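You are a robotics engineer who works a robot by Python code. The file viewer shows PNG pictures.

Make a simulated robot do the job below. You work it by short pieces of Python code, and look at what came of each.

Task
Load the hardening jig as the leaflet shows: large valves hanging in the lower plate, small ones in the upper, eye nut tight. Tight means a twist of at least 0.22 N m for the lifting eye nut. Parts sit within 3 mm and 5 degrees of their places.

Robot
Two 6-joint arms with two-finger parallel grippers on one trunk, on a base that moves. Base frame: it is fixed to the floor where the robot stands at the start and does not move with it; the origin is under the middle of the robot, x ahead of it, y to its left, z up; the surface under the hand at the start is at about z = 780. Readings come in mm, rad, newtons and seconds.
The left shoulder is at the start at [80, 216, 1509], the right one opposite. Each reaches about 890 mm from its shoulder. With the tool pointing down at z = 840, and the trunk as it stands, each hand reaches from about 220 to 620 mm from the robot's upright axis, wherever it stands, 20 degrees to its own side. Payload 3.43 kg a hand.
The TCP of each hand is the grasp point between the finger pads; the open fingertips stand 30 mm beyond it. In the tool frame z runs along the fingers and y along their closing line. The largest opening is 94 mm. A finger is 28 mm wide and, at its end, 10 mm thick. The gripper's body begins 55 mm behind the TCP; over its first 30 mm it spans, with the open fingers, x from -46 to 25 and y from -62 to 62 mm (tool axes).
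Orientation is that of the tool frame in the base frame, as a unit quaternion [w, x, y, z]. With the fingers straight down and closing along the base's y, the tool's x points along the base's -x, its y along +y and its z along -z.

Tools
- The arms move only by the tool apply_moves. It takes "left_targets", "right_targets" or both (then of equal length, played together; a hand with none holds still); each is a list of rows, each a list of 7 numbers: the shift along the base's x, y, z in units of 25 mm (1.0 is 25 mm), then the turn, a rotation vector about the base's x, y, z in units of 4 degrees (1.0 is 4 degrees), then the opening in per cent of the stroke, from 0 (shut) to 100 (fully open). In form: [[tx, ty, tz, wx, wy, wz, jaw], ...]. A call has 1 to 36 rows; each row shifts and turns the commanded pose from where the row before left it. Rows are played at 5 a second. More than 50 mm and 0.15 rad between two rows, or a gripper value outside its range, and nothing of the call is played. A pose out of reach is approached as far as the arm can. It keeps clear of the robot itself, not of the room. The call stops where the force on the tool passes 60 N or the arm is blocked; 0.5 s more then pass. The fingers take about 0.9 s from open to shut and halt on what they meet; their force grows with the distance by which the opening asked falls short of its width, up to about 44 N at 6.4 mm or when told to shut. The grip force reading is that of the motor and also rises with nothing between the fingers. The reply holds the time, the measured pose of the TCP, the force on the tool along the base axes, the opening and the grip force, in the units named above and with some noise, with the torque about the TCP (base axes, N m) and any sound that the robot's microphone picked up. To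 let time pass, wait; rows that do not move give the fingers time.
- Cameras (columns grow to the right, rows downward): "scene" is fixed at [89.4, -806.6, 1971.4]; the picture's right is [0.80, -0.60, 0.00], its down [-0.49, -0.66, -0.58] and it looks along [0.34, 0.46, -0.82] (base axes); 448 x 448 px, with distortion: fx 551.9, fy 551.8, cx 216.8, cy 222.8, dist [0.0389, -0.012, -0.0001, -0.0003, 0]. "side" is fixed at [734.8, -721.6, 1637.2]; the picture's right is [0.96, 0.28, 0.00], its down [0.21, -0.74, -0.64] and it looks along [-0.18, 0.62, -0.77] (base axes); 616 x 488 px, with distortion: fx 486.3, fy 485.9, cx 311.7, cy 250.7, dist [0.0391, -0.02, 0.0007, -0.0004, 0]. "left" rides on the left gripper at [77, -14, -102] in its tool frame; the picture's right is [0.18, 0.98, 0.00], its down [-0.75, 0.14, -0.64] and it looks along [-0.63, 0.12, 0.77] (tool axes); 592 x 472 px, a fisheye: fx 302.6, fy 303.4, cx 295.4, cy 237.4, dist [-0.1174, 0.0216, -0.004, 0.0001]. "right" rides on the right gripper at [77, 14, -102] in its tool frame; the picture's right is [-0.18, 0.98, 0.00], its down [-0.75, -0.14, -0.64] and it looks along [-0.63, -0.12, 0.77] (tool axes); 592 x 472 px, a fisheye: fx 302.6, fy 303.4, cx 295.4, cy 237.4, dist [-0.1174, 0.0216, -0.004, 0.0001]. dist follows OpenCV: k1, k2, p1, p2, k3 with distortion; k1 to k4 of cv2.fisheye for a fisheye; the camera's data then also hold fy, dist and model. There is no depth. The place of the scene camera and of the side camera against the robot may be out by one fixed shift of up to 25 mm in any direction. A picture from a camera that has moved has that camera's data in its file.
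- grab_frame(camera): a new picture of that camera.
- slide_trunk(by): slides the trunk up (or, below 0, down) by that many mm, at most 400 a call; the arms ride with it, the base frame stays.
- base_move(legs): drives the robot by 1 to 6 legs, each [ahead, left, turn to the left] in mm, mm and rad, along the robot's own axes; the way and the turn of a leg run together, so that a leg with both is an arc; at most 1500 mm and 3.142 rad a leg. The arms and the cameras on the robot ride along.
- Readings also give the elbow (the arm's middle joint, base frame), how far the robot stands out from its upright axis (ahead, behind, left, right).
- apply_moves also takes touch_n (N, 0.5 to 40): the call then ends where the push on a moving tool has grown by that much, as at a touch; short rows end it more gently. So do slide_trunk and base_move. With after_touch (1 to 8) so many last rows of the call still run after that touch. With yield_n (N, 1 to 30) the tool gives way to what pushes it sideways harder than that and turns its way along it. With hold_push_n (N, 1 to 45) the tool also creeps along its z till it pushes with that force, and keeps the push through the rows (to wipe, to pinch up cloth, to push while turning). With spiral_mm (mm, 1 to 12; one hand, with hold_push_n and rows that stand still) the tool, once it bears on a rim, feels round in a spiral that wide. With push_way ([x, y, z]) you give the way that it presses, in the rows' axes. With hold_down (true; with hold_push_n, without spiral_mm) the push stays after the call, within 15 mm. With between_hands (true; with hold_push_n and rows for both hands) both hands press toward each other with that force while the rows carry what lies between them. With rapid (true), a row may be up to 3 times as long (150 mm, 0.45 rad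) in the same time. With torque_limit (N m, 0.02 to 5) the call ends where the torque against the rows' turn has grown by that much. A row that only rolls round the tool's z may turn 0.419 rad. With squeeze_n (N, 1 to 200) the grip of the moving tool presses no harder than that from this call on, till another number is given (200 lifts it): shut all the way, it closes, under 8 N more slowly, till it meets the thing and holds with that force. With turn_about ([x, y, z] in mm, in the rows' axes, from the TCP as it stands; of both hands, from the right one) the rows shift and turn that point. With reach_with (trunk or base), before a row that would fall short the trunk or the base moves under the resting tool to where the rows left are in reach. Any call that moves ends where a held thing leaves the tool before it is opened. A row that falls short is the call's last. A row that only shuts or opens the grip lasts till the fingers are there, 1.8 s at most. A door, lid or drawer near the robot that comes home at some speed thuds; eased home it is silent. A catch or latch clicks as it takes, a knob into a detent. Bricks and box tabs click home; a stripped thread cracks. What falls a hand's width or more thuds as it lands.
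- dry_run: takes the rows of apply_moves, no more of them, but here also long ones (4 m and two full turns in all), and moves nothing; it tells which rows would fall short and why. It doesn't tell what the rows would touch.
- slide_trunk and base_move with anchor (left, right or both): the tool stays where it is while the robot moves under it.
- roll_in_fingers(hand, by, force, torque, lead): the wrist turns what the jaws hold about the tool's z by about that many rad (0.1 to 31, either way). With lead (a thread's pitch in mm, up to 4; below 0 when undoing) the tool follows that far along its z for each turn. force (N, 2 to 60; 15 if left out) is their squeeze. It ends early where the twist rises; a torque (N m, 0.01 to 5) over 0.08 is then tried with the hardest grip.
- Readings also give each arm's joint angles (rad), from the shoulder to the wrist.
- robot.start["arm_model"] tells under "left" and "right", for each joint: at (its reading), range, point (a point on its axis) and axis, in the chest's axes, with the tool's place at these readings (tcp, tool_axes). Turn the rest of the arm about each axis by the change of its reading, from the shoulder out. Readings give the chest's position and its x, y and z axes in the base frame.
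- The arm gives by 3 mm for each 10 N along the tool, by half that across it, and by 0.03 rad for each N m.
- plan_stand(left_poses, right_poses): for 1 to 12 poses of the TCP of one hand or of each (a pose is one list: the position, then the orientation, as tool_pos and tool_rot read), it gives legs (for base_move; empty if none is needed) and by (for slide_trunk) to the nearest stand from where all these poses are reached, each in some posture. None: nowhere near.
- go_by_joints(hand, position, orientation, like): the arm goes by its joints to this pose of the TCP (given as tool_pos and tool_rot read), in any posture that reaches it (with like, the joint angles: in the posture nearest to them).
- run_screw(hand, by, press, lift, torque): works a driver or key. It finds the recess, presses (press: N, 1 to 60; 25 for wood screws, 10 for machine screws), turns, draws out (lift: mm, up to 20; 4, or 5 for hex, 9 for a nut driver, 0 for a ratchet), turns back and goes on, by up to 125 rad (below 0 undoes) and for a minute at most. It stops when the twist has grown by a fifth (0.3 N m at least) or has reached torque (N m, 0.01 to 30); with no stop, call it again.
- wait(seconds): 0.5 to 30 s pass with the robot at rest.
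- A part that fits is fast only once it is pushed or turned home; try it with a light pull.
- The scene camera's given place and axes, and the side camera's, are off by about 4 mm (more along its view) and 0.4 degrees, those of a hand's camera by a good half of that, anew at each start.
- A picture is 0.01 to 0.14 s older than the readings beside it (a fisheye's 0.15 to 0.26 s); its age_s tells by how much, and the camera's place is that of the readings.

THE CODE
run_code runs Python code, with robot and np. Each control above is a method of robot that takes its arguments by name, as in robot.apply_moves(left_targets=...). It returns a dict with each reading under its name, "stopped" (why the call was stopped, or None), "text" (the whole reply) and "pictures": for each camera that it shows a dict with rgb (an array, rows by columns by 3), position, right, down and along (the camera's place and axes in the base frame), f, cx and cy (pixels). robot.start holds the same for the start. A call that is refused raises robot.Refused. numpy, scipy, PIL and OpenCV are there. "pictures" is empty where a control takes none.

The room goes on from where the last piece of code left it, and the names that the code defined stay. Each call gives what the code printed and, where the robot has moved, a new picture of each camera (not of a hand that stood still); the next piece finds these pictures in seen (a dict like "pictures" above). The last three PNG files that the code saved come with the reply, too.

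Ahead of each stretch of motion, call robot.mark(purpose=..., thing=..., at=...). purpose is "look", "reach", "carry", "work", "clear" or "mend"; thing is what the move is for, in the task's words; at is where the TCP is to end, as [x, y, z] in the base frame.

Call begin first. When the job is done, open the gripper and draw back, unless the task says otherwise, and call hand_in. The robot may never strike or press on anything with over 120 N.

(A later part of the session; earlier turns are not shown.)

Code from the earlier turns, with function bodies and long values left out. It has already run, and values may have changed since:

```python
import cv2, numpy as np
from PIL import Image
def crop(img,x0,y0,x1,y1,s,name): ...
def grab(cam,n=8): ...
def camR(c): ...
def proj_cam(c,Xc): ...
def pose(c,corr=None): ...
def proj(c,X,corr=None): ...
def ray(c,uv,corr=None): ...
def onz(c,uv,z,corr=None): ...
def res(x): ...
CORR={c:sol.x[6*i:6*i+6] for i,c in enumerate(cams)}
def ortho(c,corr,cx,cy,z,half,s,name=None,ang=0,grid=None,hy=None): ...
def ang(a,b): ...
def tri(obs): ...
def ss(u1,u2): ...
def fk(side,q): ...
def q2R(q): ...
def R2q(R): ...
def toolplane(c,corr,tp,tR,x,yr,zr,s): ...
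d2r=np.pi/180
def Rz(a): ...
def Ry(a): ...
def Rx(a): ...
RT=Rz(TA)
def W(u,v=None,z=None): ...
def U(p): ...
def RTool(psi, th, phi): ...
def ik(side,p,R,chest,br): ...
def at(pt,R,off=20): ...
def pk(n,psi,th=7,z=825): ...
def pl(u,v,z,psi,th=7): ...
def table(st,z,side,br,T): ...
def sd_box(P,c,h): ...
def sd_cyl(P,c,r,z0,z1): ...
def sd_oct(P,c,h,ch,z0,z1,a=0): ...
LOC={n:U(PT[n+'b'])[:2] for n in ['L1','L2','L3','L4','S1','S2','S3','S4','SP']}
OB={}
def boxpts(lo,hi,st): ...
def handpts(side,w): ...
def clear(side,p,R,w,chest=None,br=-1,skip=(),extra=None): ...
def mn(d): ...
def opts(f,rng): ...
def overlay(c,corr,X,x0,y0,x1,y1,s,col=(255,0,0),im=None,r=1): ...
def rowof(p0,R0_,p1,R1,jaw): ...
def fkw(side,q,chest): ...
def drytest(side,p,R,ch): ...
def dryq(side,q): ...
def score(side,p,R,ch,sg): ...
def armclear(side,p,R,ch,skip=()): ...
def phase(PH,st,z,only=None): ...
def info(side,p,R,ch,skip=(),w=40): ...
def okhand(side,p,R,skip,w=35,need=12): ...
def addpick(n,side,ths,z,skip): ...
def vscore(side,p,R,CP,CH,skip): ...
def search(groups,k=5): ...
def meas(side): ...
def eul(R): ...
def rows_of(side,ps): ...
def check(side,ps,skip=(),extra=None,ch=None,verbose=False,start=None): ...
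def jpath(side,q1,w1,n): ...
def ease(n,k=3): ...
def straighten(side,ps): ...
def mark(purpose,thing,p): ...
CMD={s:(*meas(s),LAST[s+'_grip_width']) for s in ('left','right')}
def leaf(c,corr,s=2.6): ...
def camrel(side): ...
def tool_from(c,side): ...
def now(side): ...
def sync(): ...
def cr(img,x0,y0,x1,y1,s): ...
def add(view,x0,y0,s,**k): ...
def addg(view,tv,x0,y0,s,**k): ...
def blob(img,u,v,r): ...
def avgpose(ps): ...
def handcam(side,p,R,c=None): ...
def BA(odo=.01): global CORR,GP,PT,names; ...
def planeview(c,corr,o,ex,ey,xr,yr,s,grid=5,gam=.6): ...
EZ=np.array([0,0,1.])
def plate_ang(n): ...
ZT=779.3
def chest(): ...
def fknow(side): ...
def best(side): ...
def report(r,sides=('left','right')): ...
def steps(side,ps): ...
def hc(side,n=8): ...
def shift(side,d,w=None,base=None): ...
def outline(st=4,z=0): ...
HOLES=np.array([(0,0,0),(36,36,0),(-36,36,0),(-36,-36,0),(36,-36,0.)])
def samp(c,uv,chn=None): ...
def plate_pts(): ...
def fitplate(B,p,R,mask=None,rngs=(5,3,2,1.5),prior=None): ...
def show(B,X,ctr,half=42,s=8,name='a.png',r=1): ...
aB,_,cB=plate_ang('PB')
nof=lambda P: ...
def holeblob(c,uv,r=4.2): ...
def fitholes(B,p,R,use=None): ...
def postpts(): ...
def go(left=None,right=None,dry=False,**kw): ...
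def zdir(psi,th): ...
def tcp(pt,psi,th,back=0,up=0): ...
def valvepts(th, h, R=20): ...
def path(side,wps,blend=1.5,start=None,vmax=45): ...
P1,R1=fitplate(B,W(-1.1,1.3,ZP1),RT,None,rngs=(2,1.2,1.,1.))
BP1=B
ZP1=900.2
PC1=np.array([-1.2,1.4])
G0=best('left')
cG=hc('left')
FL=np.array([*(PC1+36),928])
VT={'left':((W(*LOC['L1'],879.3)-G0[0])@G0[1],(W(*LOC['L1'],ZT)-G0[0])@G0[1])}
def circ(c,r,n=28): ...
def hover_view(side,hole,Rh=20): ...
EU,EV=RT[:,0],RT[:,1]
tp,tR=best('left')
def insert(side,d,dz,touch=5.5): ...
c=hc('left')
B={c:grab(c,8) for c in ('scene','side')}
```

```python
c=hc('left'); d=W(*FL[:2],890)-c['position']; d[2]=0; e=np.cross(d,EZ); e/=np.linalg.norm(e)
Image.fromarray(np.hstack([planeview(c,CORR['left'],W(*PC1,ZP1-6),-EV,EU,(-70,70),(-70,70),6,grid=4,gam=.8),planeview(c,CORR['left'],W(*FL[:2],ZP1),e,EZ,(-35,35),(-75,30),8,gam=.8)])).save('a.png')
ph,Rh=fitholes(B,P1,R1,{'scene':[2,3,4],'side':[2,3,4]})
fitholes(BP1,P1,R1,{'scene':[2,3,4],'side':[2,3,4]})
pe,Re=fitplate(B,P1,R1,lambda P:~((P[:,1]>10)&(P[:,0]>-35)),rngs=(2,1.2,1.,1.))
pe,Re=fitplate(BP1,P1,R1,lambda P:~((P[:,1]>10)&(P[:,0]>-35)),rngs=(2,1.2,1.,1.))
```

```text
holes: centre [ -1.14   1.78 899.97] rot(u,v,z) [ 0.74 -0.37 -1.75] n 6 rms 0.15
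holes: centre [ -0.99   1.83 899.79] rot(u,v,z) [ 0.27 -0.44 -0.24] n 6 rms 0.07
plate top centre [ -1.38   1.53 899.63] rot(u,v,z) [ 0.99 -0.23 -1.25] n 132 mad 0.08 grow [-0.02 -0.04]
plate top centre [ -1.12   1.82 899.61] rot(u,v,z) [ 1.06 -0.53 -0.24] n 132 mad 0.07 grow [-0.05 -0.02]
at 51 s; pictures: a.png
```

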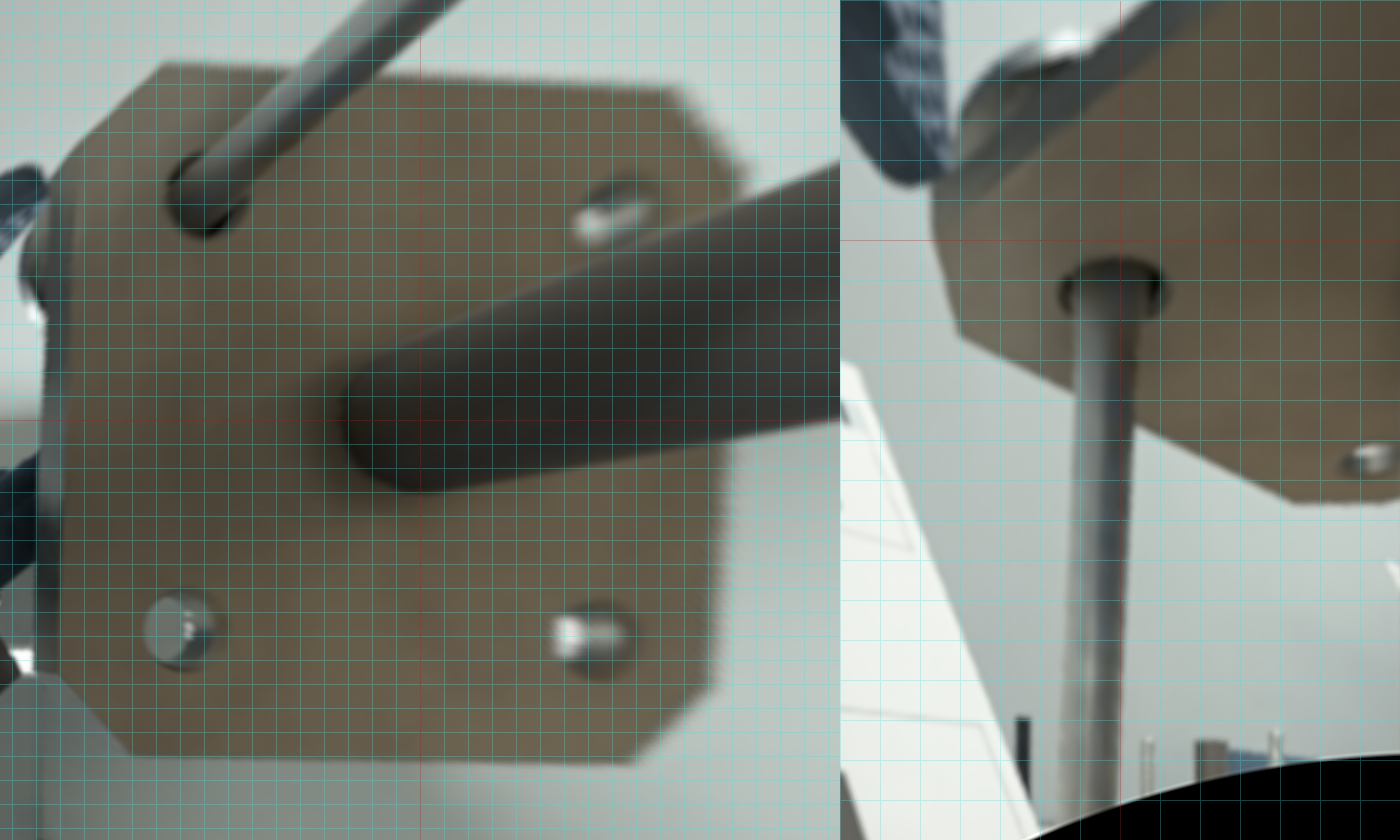

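```python
def hang(n,uv,zp,R): OB[n]=lambda P:np.minimum(sd_cyl(P,uv,R,zp+4,zp+12),sd_cyl(P,uv,5,zp-89,zp+5))
hang('vFL',FL[:2]+[1,-1],ZP1,20)
eB=np.array([np.cos(aB*d2r),np.sin(aB*d2r),0]); gB=np.array([cB[0],400.8,803.0])-70.5*eB
p0=U(CMD['left'][0])
pL=path('left',[(2,p0-35*zdir(-56,0)+[0,0,25],None,None),(4,[-60,160,965],[-42,-8,160],None),(6,[-205,350,890],[-8,-2,105],13),(2.5,gB-70*eB+[0,0,22],[aB,0,90],None)],blend=2)
g2=[*LOC['L2'],824]
pR=path('right',[(4,tcp(g2,-45,8,35,10),[-45,8,0],30),(3,tcp(g2,-45,8),None,None)]); pR=[CMD['right']]*(len(pL)-len(pR))+pR
check('left',pL); steps('left',pL); check('right',pR); steps('right',pR); go(pL,pR,dry=True)
def holes(c,yaw): return {n:np.array(c)+(Rz(yaw*d2r)@[a,b,0])[:2] for n,a,b in (('FL',36,36),('NL',-36,36),('NR',-36,-36),('FR',36,-36))}
H1=holes((-1.3,1.5),-1.4); NL=np.array([*H1['NL'],924])
for ph_ in (180,-180):
    p2=path('right',[(2.5,tcp(g2,-45,8,10,75),[-45,8,0],0),(3,tcp([-95,-400,975],-38,6),[-38,6,ph_*.12],0),(12,tcp([-75,10,980],5,-6),[5,-6,ph_*.92],0),(2,tcp(NL,10,-8,0,55),[10,-8,ph_],0),(1,tcp(NL,10,-8,0,40),None,0)],start=(*pR[-1][:2],0))
    check('right',p2,skip=['L2'],extra=valvepts(8,44.7),start=pR[-1])
for psi in (5,10,15): print(psi,[(k,round(v)) for k,v in sorted(clear('right',W(tcp(NL,psi,-8)),RTool(psi,-8,180),47).items(),key=lambda x:x[1])[:5]])
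```

```text
left 19 rows; min [  7.   9.  62.  87. -81. -87.] max [ 50.  33.  95. 101. -63.   7.] step [3. 3. 5. 2. 4. 8.] D 514 622 j2m 22
   hand [('vFL', 6, 0), ('plate1', 7, 0), ('post', 9, 0), ('base', 22, 0)] arm [('RA', 40, 0), ('nut', 41, 0), ('table', 52, 0)]
   max step 31.3 mm 0.138 rad
right 19 rows; min [ -34.  -16.  118.  -84.  -98. -108.] max [ -11.  -15.  125.  -78.  -75. -106.] step [4. 0. 1. 1. 4. 1.] D 382 417 j2m 33
   hand [('table', 9, 18), ('L2', 11, 18), ('S3', 35, 18)] arm [('table', 45, 18)]
   max step 16.9 mm 0.001 rad
dry: every row is in reach
right 29 rows; min [ -50.  -15.   92.  -84.  -84. -117.] max [-11.  20. 139. -76. -53.  69.] step [3. 2. 4. 1. 4. 9.] D 309 526 j2m 34
   hand [('table', 5, 0), ('plate1', 8, 28), ('nut', 19, 28), ('post', 23, 27)] arm [('table', 50, 0)]
right 29 rows; min [ -50.  -15.   92.  -84.  -84. -180.] max [-11.  20. 139. -76. -53. 173.] step [  3.   2.   4.   1.   4. 353.] D 309 526 j2m 34
   hand [('table', 5, 0), ('plate1', 8, 28), ('nut', 19, 28), ('post', 23, 27)] arm [('table', 50, 0)]
5 [('nut', 4), ('plate1', 6), ('post', 12), ('table', 26), ('vFL', 41)]
10 [('plate1', 5), ('post', 10), ('nut', 13), ('table', 26), ('vFL', 39)]
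15 [('plate1', 5), ('post', 8), ('nut', 22), ('table', 26), ('vFL', 36)]
at 51 s; pictures: scene, side
```

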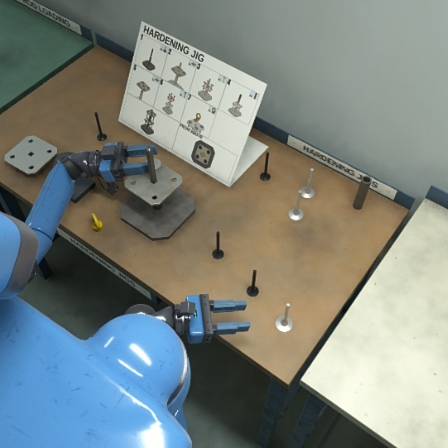

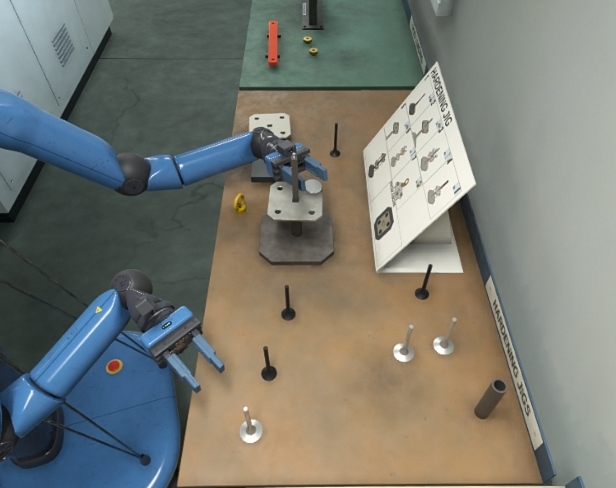

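```python
def grip_view(side,n):
    c=hc(side); tp,tR=best(side); o=W(*LOC[n],ZT); d=o-c['position']; e=np.cross(d,EZ); e/=np.linalg.norm(e)
    Image.fromarray(planeview(c,CORR[side],o,e,EZ,(-35,35),(-20,110),6,gam=.9)).save('b.png'); print('stem in tool',(W(*LOC[n],tp[2]-2.7)-tp)@tR); return c
mark('reach','large valve',pR[-1][0]); r=go(pL,pR)
c=grip_view('right','L2')
B={c:grab(c,8) for c in ('scene','side')}
pe,Re=fitplate(B,P1,R1,lambda P:~((P[:,1]>20)&(P[:,0]>5)),rngs=(2,1.2,1.,1.)); ph,Rh=fitholes(B,pe,Re,{'scene':[2,3,4],'side':[2,3,4]})
show(B,np.vstack([circ(W(*H1['FL'],910),20),outline()[0]@Re.T+pe]),P1,half=45,s=7);
```

```text
t 55.4 stopped None [] trunk 328.0
  left [-223.49  391.12  824.02] [ 4.07  0.04 89.86] err [ 0.01  0.51 -0.98] [-0.14  0.03 -0.09] rd-fk [ 0.3 -0.7 -0.8] 
    w 14.6 gf 0.0 F [-0.27  0.5   0.5 ] T [-0.04 -0.02 -0.04]
  right [ -86.62 -437.85  826.24] [-45.05   8.02  -0.02] err [ 0.34  0.06 -0.41] [ 0.    0.03 -0.05] rd-fk [-0.2 -0.1 -1.8] 
    w 28.6 gf 0.1 F [-0.47 -0.18  0.  ] T [-0.02  0.02 -0.02]
stem in tool [-0.08  0.27 18.81]
plate top centre [ -1.36   1.32 899.75] rot(u,v,z) [ 0.88 -0.47 -1.42] n 153 mad 0.06 grow [-0.06 -0.06]
holes: centre [ -1.34   1.64 899.85] rot(u,v,z) [ 0.43 -0.26 -1.4 ] n 6 rms 0.13
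at 55 s; pictures: scene, right, left, side, b.png, a.png
```

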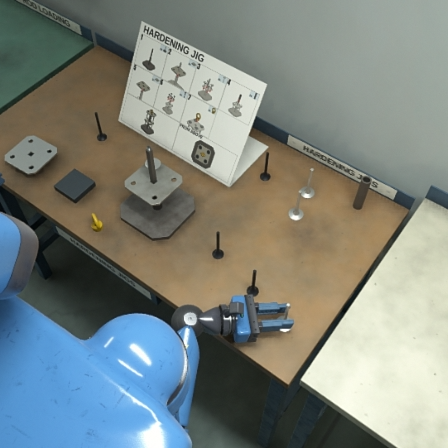

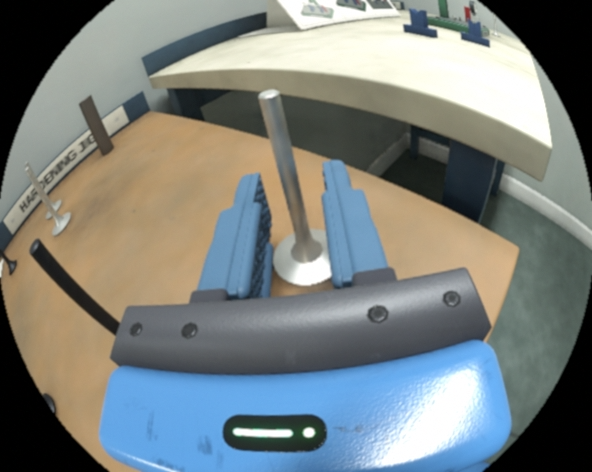

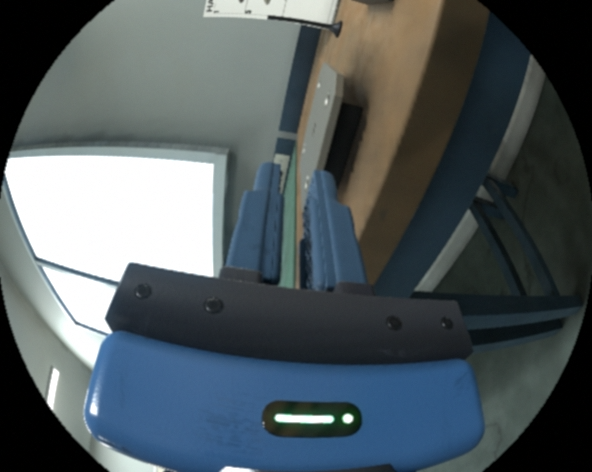

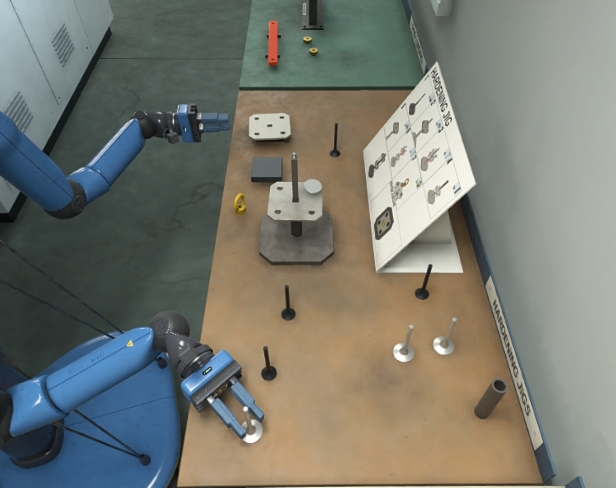

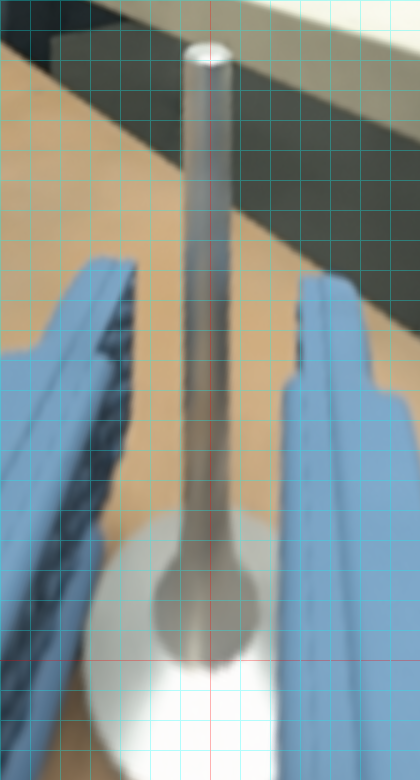

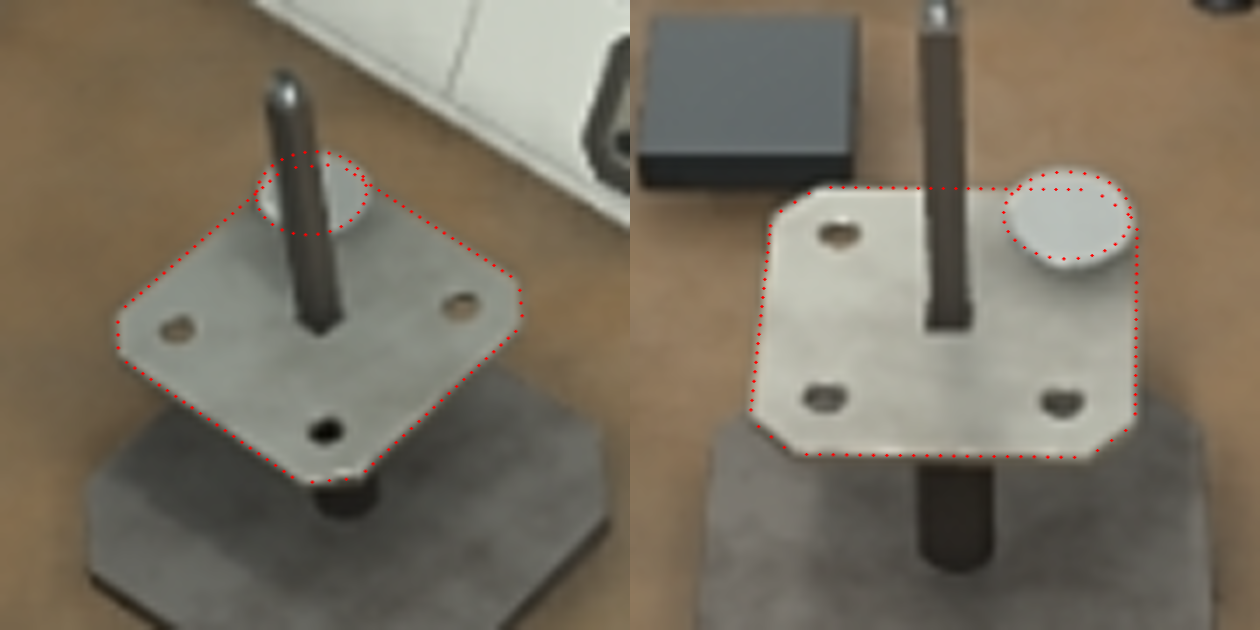

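```python
def grip_valve(side,n,thing):
    mark('reach',thing,CMD[side][0]); r=go(**{side:[shift(side,[0,0,0],0)]})
    assert 4.8<r[side+'_grip_width']<9 and r[side+'_finger_force']>30
    p,R=best(side); VT[side]=((W(*LOC[n],ZT+100)-p)@R,(W(*LOC[n],ZT)-p)@R); OB.pop(n,None); print('tip in tool',VT[side][0]); return hc(side)
def under_view(side,c,hole,zp,tip,cG):
    a=planeview(c,CORR[side],W(*U(tip)[:2],zp-6),-EV,EU,(-20,20),(-20,20),14,grid=2,gam=.7)
    Image.fromarray(np.hstack([a,cr(cG['rgb'],240,80,350,220,4),cr(c['rgb'],240,80,350,220,4)])).save('b.png')
cG=grip_valve('right','L2','large valve')
p2=path('right',[(2.5,tcp(g2,-45,8,10,75),[-45,8,0],0),(3,tcp([-95,-400,975],-38,6),[-38,6,22],0),(12,tcp([-75,10,980],8,-6),[8,-6,166],0),(2,tcp(NL,13,-8,0,55),[13,-8,180],0),(1,tcp(NL,13,-8,0,40),None,0)])
check('right',p2,extra=valvepts(8,44.7)); steps('right',p2)
mark('carry','large valve',W(tcp(NL,13,-8))); r=go(right=p2)
B,c,tip,face=hover_view('right',[*NL[:2],ZP1]); under_view('right',c,NL,ZP1,tip,cG)
```

```text
t 56.3 stopped None [] trunk 328.0
  right [ -86.4  -437.71  826.01] [-45.07   8.05   0.05] err [ 0.57  0.2  -0.63] [ 0.07 -0.   -0.08] rd-fk [-0.4 -0.1 -2.2] 
    w 6.7 gf 43.3 F [ 0.28 -0.81 -0.3 ] T [ 0.    0.01 -0.02]
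tip in tool [55.36  0.47 10.91]
right 29 rows; min [ -50.  -15.   94.  -82.  -84. -117.] max [-11.  18. 139. -76. -50.  68.] step [3. 2. 4. 1. 4. 9.] D 309 518 j2m 34
   hand [('table', 5, 0), ('plate1', 8, 28), ('post', 23, 27), ('nut', 23, 28)] arm [('table', 50, 0)]
   max step 29.6 mm 0.144 rad
t 62.5 stopped None [] trunk 328.0
  right [-56.25  34.44 961.47] [ 13.13  -7.86 179.84] err [-1.51  0.3   0.12] [-0.18  0.1   0.11] rd-fk [-0.3  0.3 -0.9] 
    w 6.7 gf 44.1 F [ 0.63  0.02 -0.5 ] T [-0.01  0.01  0.02]
tip [-38.32  38.47 908.12] face [ -38.05   38.81 1008.12] hole [np.float64(-36.40969521862708), np.float64(38.36881204561811), 900.2]
at 63 s; pictures: scene, right, side, a.png, b.png
```

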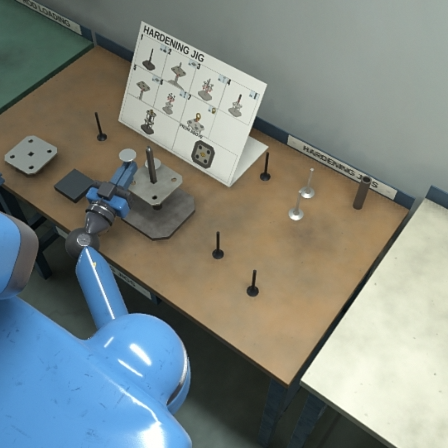

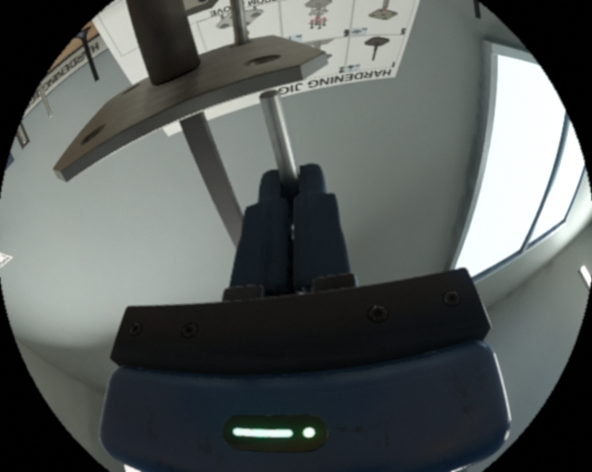

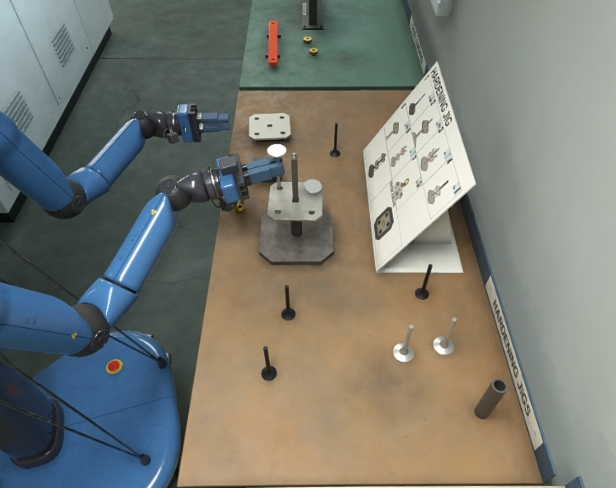

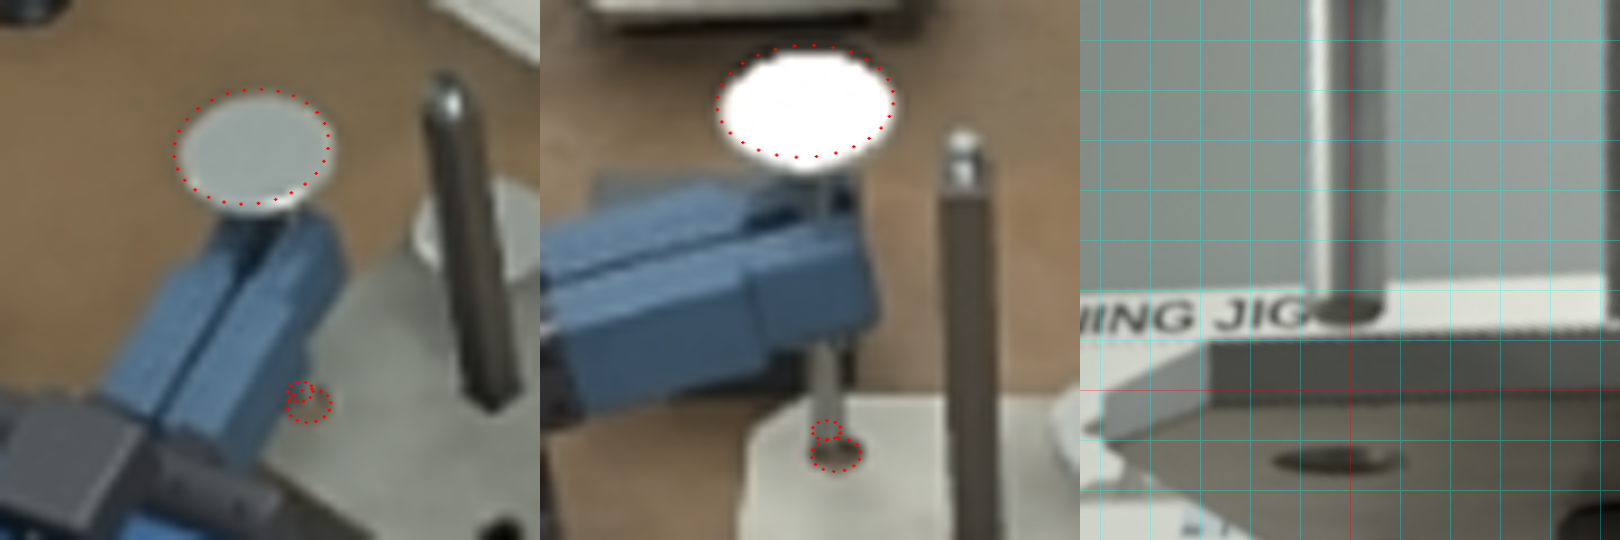

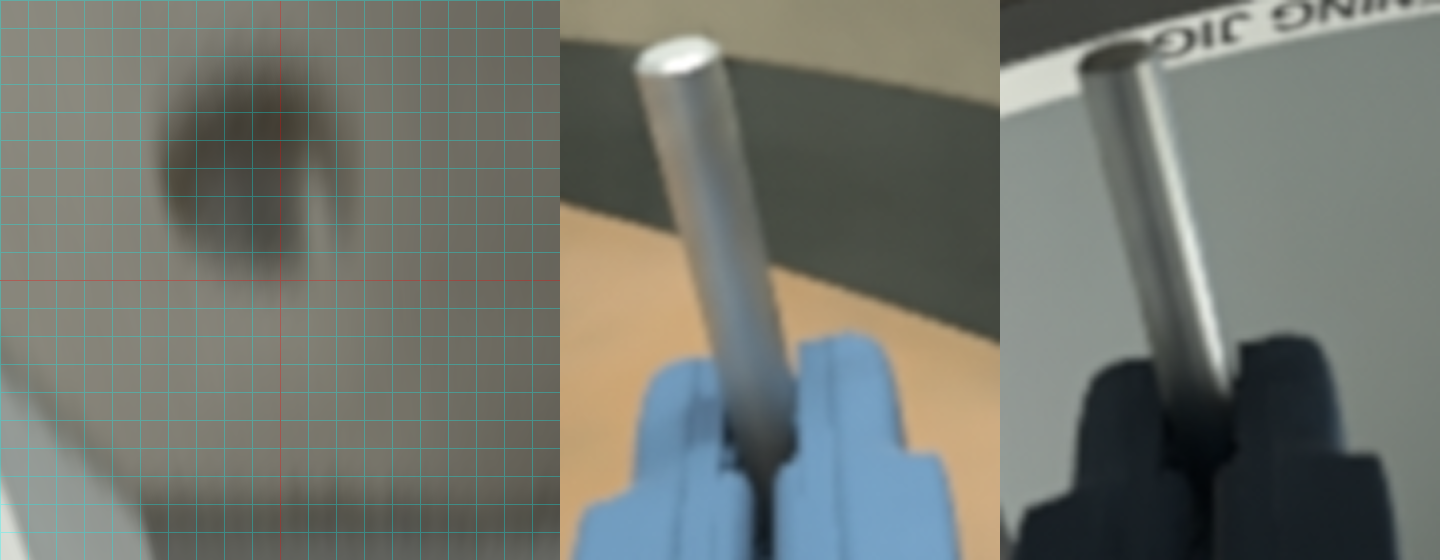

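```python
r=insert('right',(1.9,1.0),41)
def release(side,thing,ws):
    mark('clear',thing,CMD[side][0]); return go(**{side:[shift(side,[0,0,0],w) for w in ws]})
if r['ok'] and np.linalg.norm(r['right_force'])<4:
    c0=hc('right',3); r=release('right','large valve',(14,30,47)); c=hc('right')
    Image.fromarray(np.hstack([cr(c0['rgb'],40,0,400,260,2),cr(c['rgb'],40,0,400,260,2)])).save('a.png')
```

```text
t 65.1 stopped None [] trunk 328.0
  right [-53.47  35.74 921.51] [ 13.15  -7.86 179.88] err [-0.63  0.61  1.15] [-0.15  0.11  0.13] rd-fk [-0.3  0.3 -1.1] 
    w 6.7 gf 44.4 F [ 0.38 -0.84 -1.  ] T [-0.04  0.01  0.03]
t 67.0 stopped None [] trunk 328.0
  right [-53.91  35.46 920.79] [  13.06   -8.19 -179.96] err [-1.07  0.32  0.43] [ 0.08 -0.18  0.07] rd-fk [-1.3 -0.  -1.3] 
    w 47.1 gf 0.0 F [-0.26 -0.55  0.3 ] T [-0.03  0.03 -0.01]
at 67 s; pictures: scene, right, side, a.png
```

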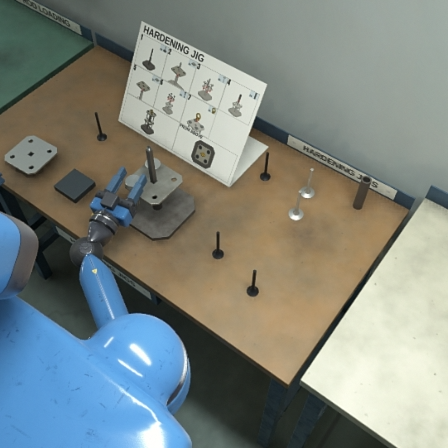

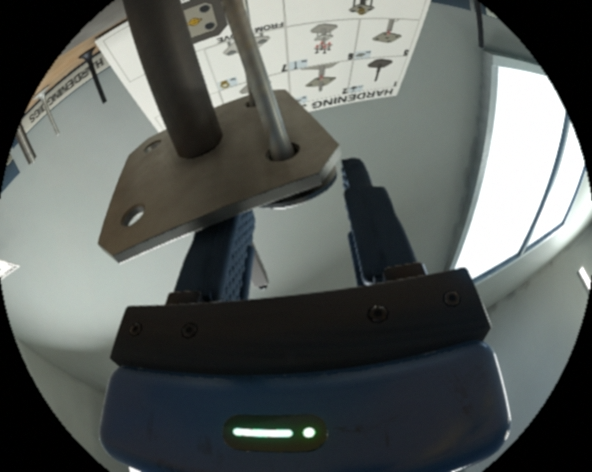

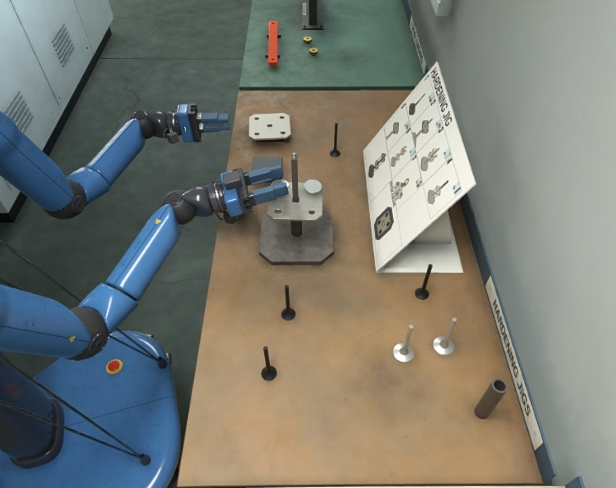

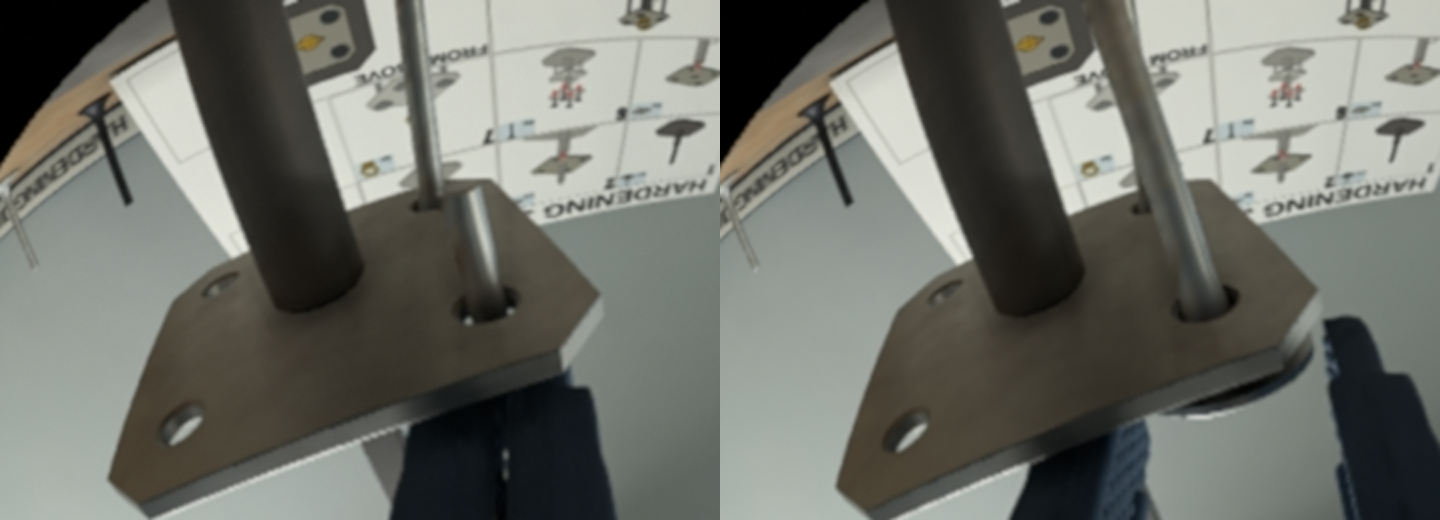

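```python
def lean_view(c,side,uv,zp,s=6,yr=(-95,25)):
    o=W(*uv,zp); d=o-pose(c,CORR[side])[0]; d[2]=0; e=np.cross(d,EZ); e/=np.linalg.norm(e); print('view right =',(RT.T@e)[:2])
    return planeview(c,CORR[side],o,e,EZ,(-30,30),yr,s,gam=.8)
Image.fromarray(np.hstack([lean_view(c0,'right',H1['FL'],ZP1),lean_view(c0,'right',H1['NL'],ZP1),lean_view(c,'right',H1['NL'],ZP1),lean_view(hc('right'),'right',H1['NL'],ZP1)])).save('a.png')
B={c_:grab(c_,8) for c_ in ('scene','side')}
pe,Re=fitplate(B,P1,R1,lambda P:P[:,1]<10,rngs=(2,1.2,1.,1.))
show(B,np.vstack([circ(W(*H1['FL'],910),20),circ(W(*H1['NL'],910),20),outline()[0]@Re.T+pe]),P1,half=45,s=7,name='b.png');
```

```text
view right = [ 0.04 -1.  ]
view right = [ 0.09 -1.  ]
view right = [ 0.09 -1.  ]
view right = [ 0.09 -1.  ]
plate top centre [ -1.3    2.39 900.78] rot(u,v,z) [ 1.4   1.07 -0.88] n 95 mad 0.10 grow [ 0.13 -0.11]
at 67 s; pictures: a.png, b.png
```

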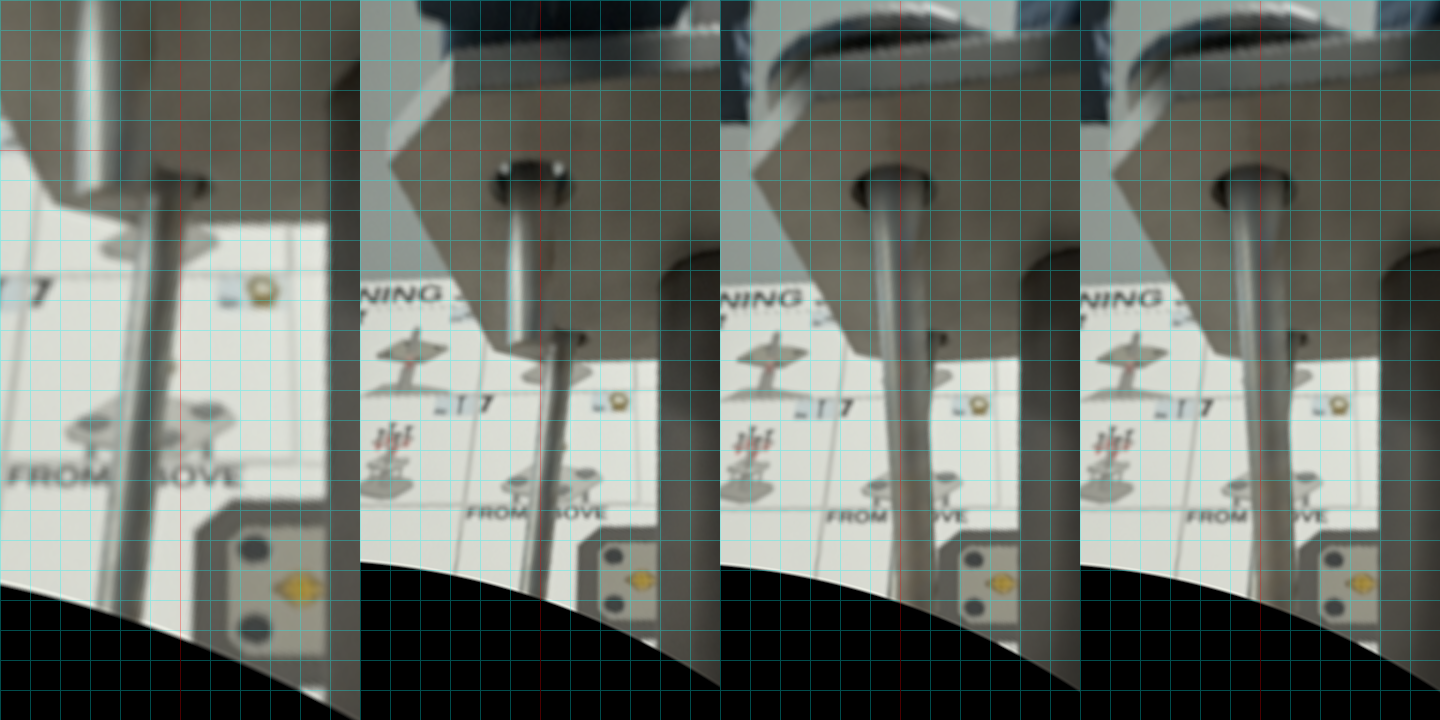

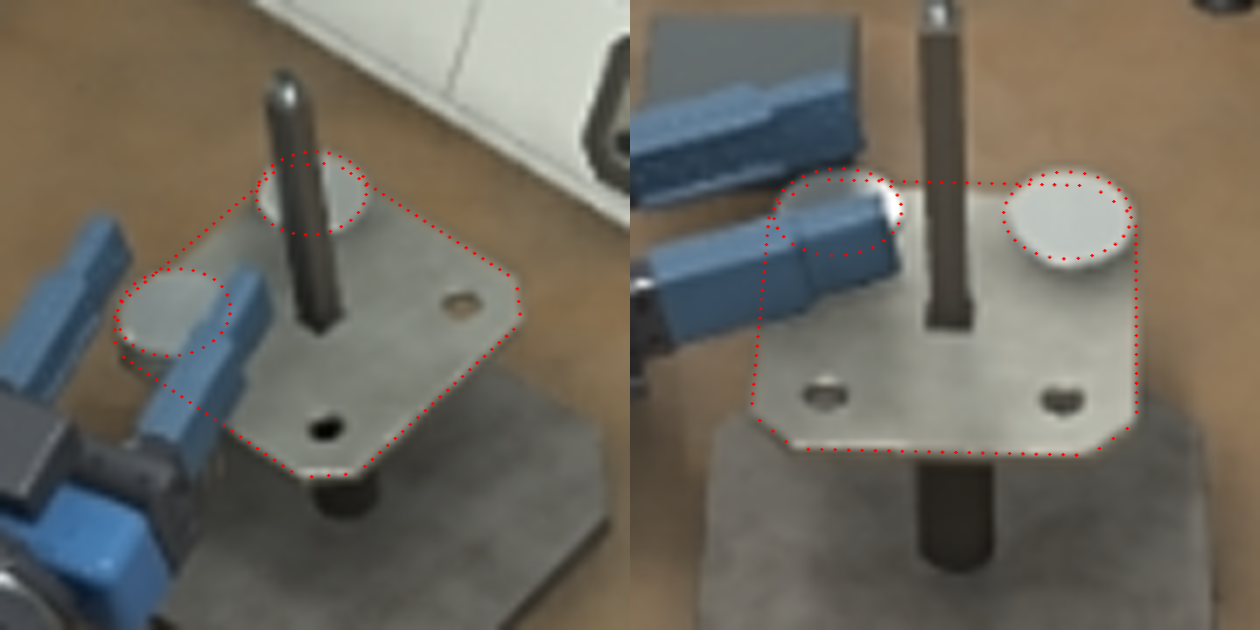

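```python
VIEWS=[('right',c0),('right',c)]
hang('vNL',H1['NL'],ZP1,20)
ch=chest()
for n,sk in (('L3',['L3']),('L4',['L3','L4'])):
    for a in (30,35,40,45,50,55,60):
        print(n,a,*info('right',W(tcp([*LOC[n],835],a,0)),RTool(a,0,0),ch,sk,30),[(k,round(v)) for k,v in sorted(armclear('right',W(tcp([*LOC[n],835],a,0)),RTool(a,0,0),ch,sk).items(),key=lambda x:x[1])[1:3]],mn(clear('right',W(tcp([*LOC[n],835],a,0)),RTool(a,0,0),30,skip=sk+['table'])))
for n,rng in (('FR',(50,55,60,65,70,80)),('NR',(10,20,30,45,60,70,80))):
    for a in rng:
        p,R=W(tcp([*H1[n],918],a,0)),RTool(a,0,180)
        print(n,a,*info('right',p,R,ch,[],47)[:3],[(k,round(v)) for k,v in sorted(clear('right',p,R,47).items(),key=lambda x:x[1])[:3]])
```

```text
L3 30 [ 17.  20.  74.  84. -30.  97.] 589 ('table', -4) ('table', 10) [('S3', 24), ('table2', 95)] ('S3', 50)
L3 35 [ 19.  22.  71.  87. -37.  94.] 598 ('table', -4) ('table', 10) [('S3', 37), ('table2', 85)] ('L4', 55)
L3 40 [ 21.  24.  67.  89. -43.  92.] 608 ('table', -3) ('table', 10) [('S3', 50), ('table2', 74)] ('L4', 54)
L3 45 [ 22.  27.  62.  90. -50.  89.] 620 ('table', 3) ('table', 10) [('S3', 59), ('table2', 60)] ('L4', 52)
L3 50 [ 23.  30.  57.  92. -56.  87.] 633 ('table', 12) ('table', 10) [('table2', 47), ('S3', 68)] ('table2', 46)
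L3 55 [ 24.  34.  50.  93. -62.  84.] 647 ('table', 15) ('table', 10) [('table2', 35), ('S3', 74)] ('table2', 34)
L3 60 [ 25.  39.  41.  94. -68.  80.] 662 ('table', 15) ('table', 10) [('table2', 24), ('S3', 80)] ('table2', 23)
L4 30 [ 15.  37.  45. 104. -29.  74.] 657 ('S3', 10) ('table', 10) [('table', 15), ('table2', 100)] ('SP', 79)
L4 35 [ 17.  40.  39. 105. -36.  72.] 666 ('table', 15) ('table', 10) [('S3', 22), ('table2', 95)] ('SP', 71)
L4 40 [ 19.  45.  30. 106. -43.  68.] 676 ('table', 15) ('table', 10) [('S3', 32), ('table2', 89)] ('SP', 64)
L4 45 [ 20.  54.  12. 110. -52.  60.] 688 ('table', 15) ('table', 10) [('S3', 48), ('table2', 75)] ('SP', 56)
L4 50 [ 21.  55.  12. 106. -57.  62.] 701 ('table', 15) ('table', 10) [('S3', 55), ('table2', 62)] ('SP', 49)
L4 55 [ 22.  55.  12. 102. -62.  65.] 715 ('table', 15) ('table', 10) [('table2', 50), ('S3', 59)] ('SP', 42)
L4 60 [ 23.  56.  12.  99. -68.  67.] 730 ('table', 15) ('table', 10) [('table2', 40), ('S3', 65)] ('SP', 35)
FR 50 [-14.  10. 102.  42. -29. -38.] 486 ('table', 45) [('plate1', 4), ('post', 8), ('vFL', 27)]
FR 55 [-11.  11. 101.  53. -34. -48.] 492 ('table', 41) [('plate1', 4), ('post', 7), ('vFL', 29)]
FR 60 [ -9.  13.  99.  61. -40. -55.] 500 ('S2', 32) [('plate1', 4), ('post', 7), ('S2', 19)]
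FR 65 [ -7.  15.  96.  68. -45. -60.] 511 ('S2', 21) [('plate1', 4), ('post', 7), ('S2', 9)]
FR 70 [ -5.  17.  93.  73. -51. -64.] 522 ('S2', 15) [('S2', 2), ('plate1', 4), ('post', 8)]
FR 80 [ -2.  22.  86.  80. -62. -70.] 550 ('S2', 15) [('S2', 4), ('plate1', 4), ('post', 12)]
NR 10 [-42.   9. 104. -72. -53.  61.] 478 ('table', 108) [('plate1', 4), ('vNL', 17), ('post', 23)]
NR 20 [-38.   5. 109. -60. -42.  52.] 456 ('table', 103) [('plate1', 4), ('vNL', 17), ('post', 26)]
NR 30 [-33.   2. 112. -41. -31.  37.] 441 ('table', 95) [('plate1', 4), ('vNL', 19), ('post', 30)]
NR 45 [-23.   1. 114.  11. -25. -10.] 435 ('table', 79) [('plate1', 4), ('vNL', 24), ('post', 35)]
NR 60 [-14.   3. 111.  53. -37. -47.] 448 ('table', 60) [('plate1', 4), ('post', 28), ('vNL', 32)]
NR 70 [ -9.   7. 107.  67. -48. -58.] 467 ('table', 47) [('plate1', 4), ('post', 25), ('vNL', 37)]
NR 80 [ -6.  11. 101.  76. -60. -64.] 493 ('table', 35) [('plate1', 4), ('post', 21), ('S2', 25)]
at 67 s; pictures: none, as the robot has not moved
```

```python
def armballs(side,p,R,ch):
    q,D,r,el,sh=ik(side,p,R,ch,-1); wr=p-205*R[:,2]
    s=1 if side=='left' else -1; ax=Rz(ch[1]+s*q[0])@np.array([np.sin(q[1]+q[3]),0,-np.cos(q[1]+q[3])]); t=np.linspace(0,1,4)[:,None]
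    return np.vstack([wr-ax*240*t,el+(wr-ax*240-el)*t[[0,2]],el+(sh-el)*t[1:]*.5]),np.r_[41+8*t[:,0],np.full(2,55),np.full(3,70)]
im=cr(B['side']['rgb'],0,90,300,400,3)
for s in ('left','right'):
    P,rad=armballs(s,*best(s),chest()); cp_,cR=pose(B['side'],CORR['side'])
    for (u,v),X,r_ in zip(proj(B['side'],P,CORR['side']),P,rad): cv2.circle(im,(int(u*3+1),int((v-90)*3+1)),int(3*486*r_/((X-cp_)@cR[:,2])),(255,255,0),1)
Image.fromarray(im).save('a.png')
g3=[*LOC['L3'],833]; p0=U(CMD['right'][0])
for ph_ in (0,360):
    f=lambda t:180+(ph_-180)*t
    pR=path('right',[(2,p0-30*zdir(13,0)+[0,0,35],[13,-8,180],None),(3,[-85,-50,1005],[16,-2,f(.1)],None),(9,[70,-270,995],[36,8,f(.62)],None),(4,tcp(g3,53,2,55,75),[52,5,f(.94)],30),(2,tcp(g3,53,2,26,12),[53,2,f(1)],None),(2,tcp(g3,53,2),None,None)])
    check('right',pR); steps('right',pR); go(right=pR,dry=True)
```

```text
right 30 rows; min [ -48.    3.   55.  -87.  -66. -169.] max [ 28.  32. 129.  89. -46. 177.] step [  5.   3.   8.  10.   3. 346.] D 359 639 j2m 42
   hand [('vNL', 3, 0), ('plate1', 7, 0), ('post', 10, 0), ('table', 10, 29)] arm [('table', 15, 26), ('table2', 20, 26)]
   max step 31.9 mm 0.144 rad
dry: right hand would fall short: row 21, 22, 23, 24, 25, 26, 27, 28 (row 21: joint 6 at its end (1 is at the shoulder); short by 16.0 mm and 0.105 rad; another posture of the arm reaches the last pose; with reach_with the robot looks for a place from which the rows are in reach)
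right 30 rows; min [-48.   3.  55. -87. -66.  61.] max [ 28.  32. 129.  89. -46.  98.] step [ 5.  3.  8. 10.  3.  4.] D 359 639 j2m 42
   hand [('vNL', 3, 0), ('plate1', 7, 0), ('post', 9, 0), ('table', 10, 29)] arm [('table', 14, 26), ('table2', 20, 26)]
   max step 30.5 mm 0.141 rad
dry: every row is in reach
at 67 s; pictures: scene, side, a.png
```

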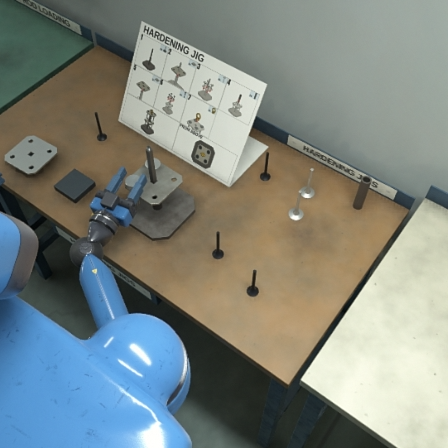

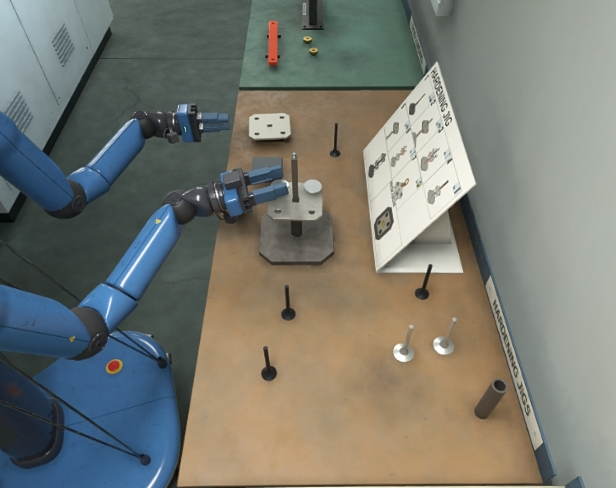

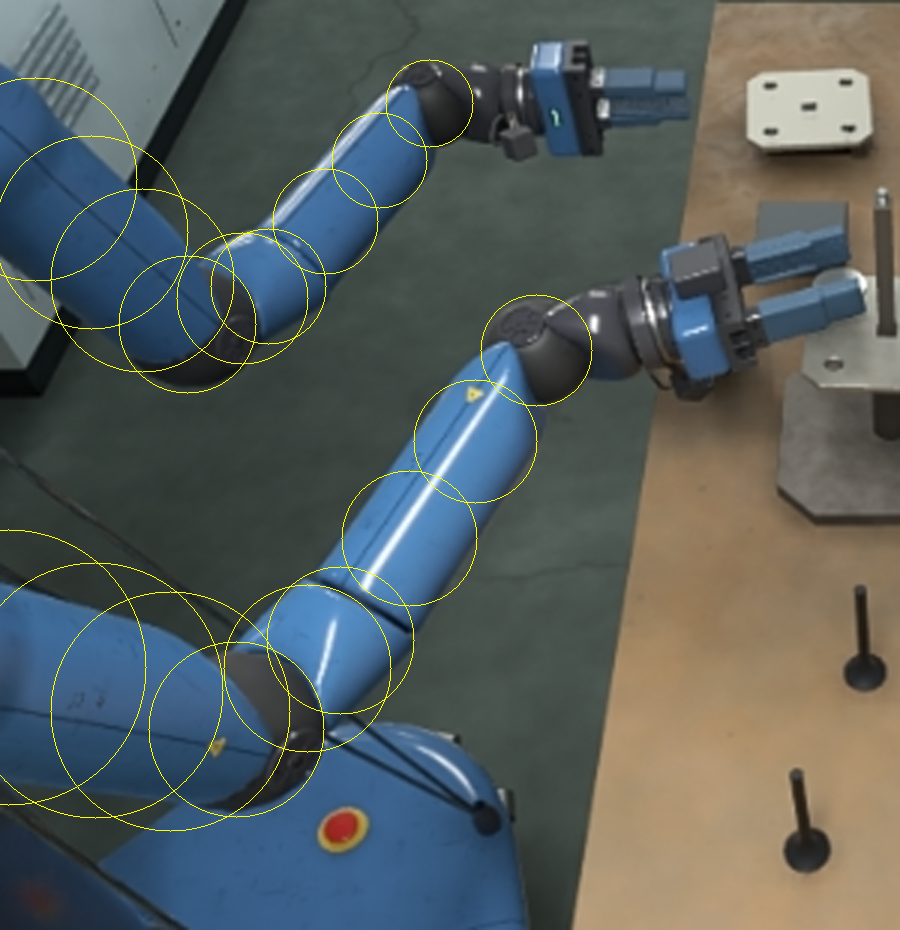

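```python
f=lambda t:180+180*t
pR=path('right',[(2,p0-25*zdir(13,0)+[0,0,35],[13,-8,180],None),(3,[-85,-50,1005],[16,-2,f(.1)],None),(9,[80,-260,995],[36,8,f(.62)],None),(4,tcp(g3,53,2,38,75),[51,5,f(.94)],30),(2,tcp(g3,53,2,20,14),[53,2,f(1)],None),(2,tcp(g3,53,2),None,None)])
check('right',pR); steps('right',pR)
mark('reach','large valve',pR[-1][0]); r=go(right=pR)
c=grip_view('right','L3'); VIEWS.append(('right',c))
B={c_:grab(c_,12) for c_ in ('scene','side')}
pe,Re=fitplate(B,P1,R1,lambda P:(P[:,1]<20)|(np.abs(P[:,0])<14),rngs=(2,1.2,1.,1.)); ph,Rh=fitholes(B,pe,Re,{'scene':[3,4],'side':[3,4]})
print([U(ph+Rh@h) for h in HOLES[3:]],[U(pe+Re@h) for h in HOLES[3:]],H1)
Image.fromarray(np.hstack([lean_view(B['scene'],'scene',H1['NL'],ZP1),lean_view(c,'right',H1['NL'],ZP1),lean_view(c,'right',H1['FL'],ZP1)])).save('a.png')
```

```text
right 30 rows; min [-47.   4.  55. -87. -63.  61.] max [ 27.  32. 128.  89. -46.  98.] step [5. 3. 8. 9. 3. 4.] D 366 639 j2m 45
   hand [('vNL', 3, 0), ('plate1', 7, 0), ('post', 9, 0), ('table', 10, 29)] arm [('table', 16, 27), ('table2', 27, 26)]
   max step 30.3 mm 0.141 rad
t 73.3 stopped None [] trunk 328.0
  right [ 198.95 -317.46  833.16] [52.94  1.75  0.06] err [-0.26 -0.21 -0.5 ] [ 0.23 -0.11 -0.06] rd-fk [ 0.7 -0.7 -1.7] 
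    w 29.2 gf 0.1 F [0.37 0.2  0.7 ] T [-0.   -0.01  0.  ]
stem in tool [-2.11  0.06 19.39]
plate top centre [ -1.41   1.19 899.88] rot(u,v,z) [ 0.8  -0.76 -1.2 ] n 124 mad 0.08 grow [-0.09 -0.06]
holes: centre [ -1.5    1.78 899.39] rot(u,v,z) [-0.17  0.06 -1.08] n 4 rms 0.16
[array([-38.17, -33.53, 899.53]), array([ 33.82, -34.89, 899.45])] [array([-38.15, -34.04, 898.9 ]), array([ 33.83, -35.56, 899.84])] {'FL': array([35.57, 36.61]), 'NL': array([-36.41,  38.37]), 'NR': array([-38.17, -33.61]), 'FR': array([ 33.81, -35.37])}
view right = [ 0.78 -0.63]
view right = [0.92 0.39]
view right = [0.97 0.25]
at 73 s; pictures: scene, right, side, b.png, a.png
```

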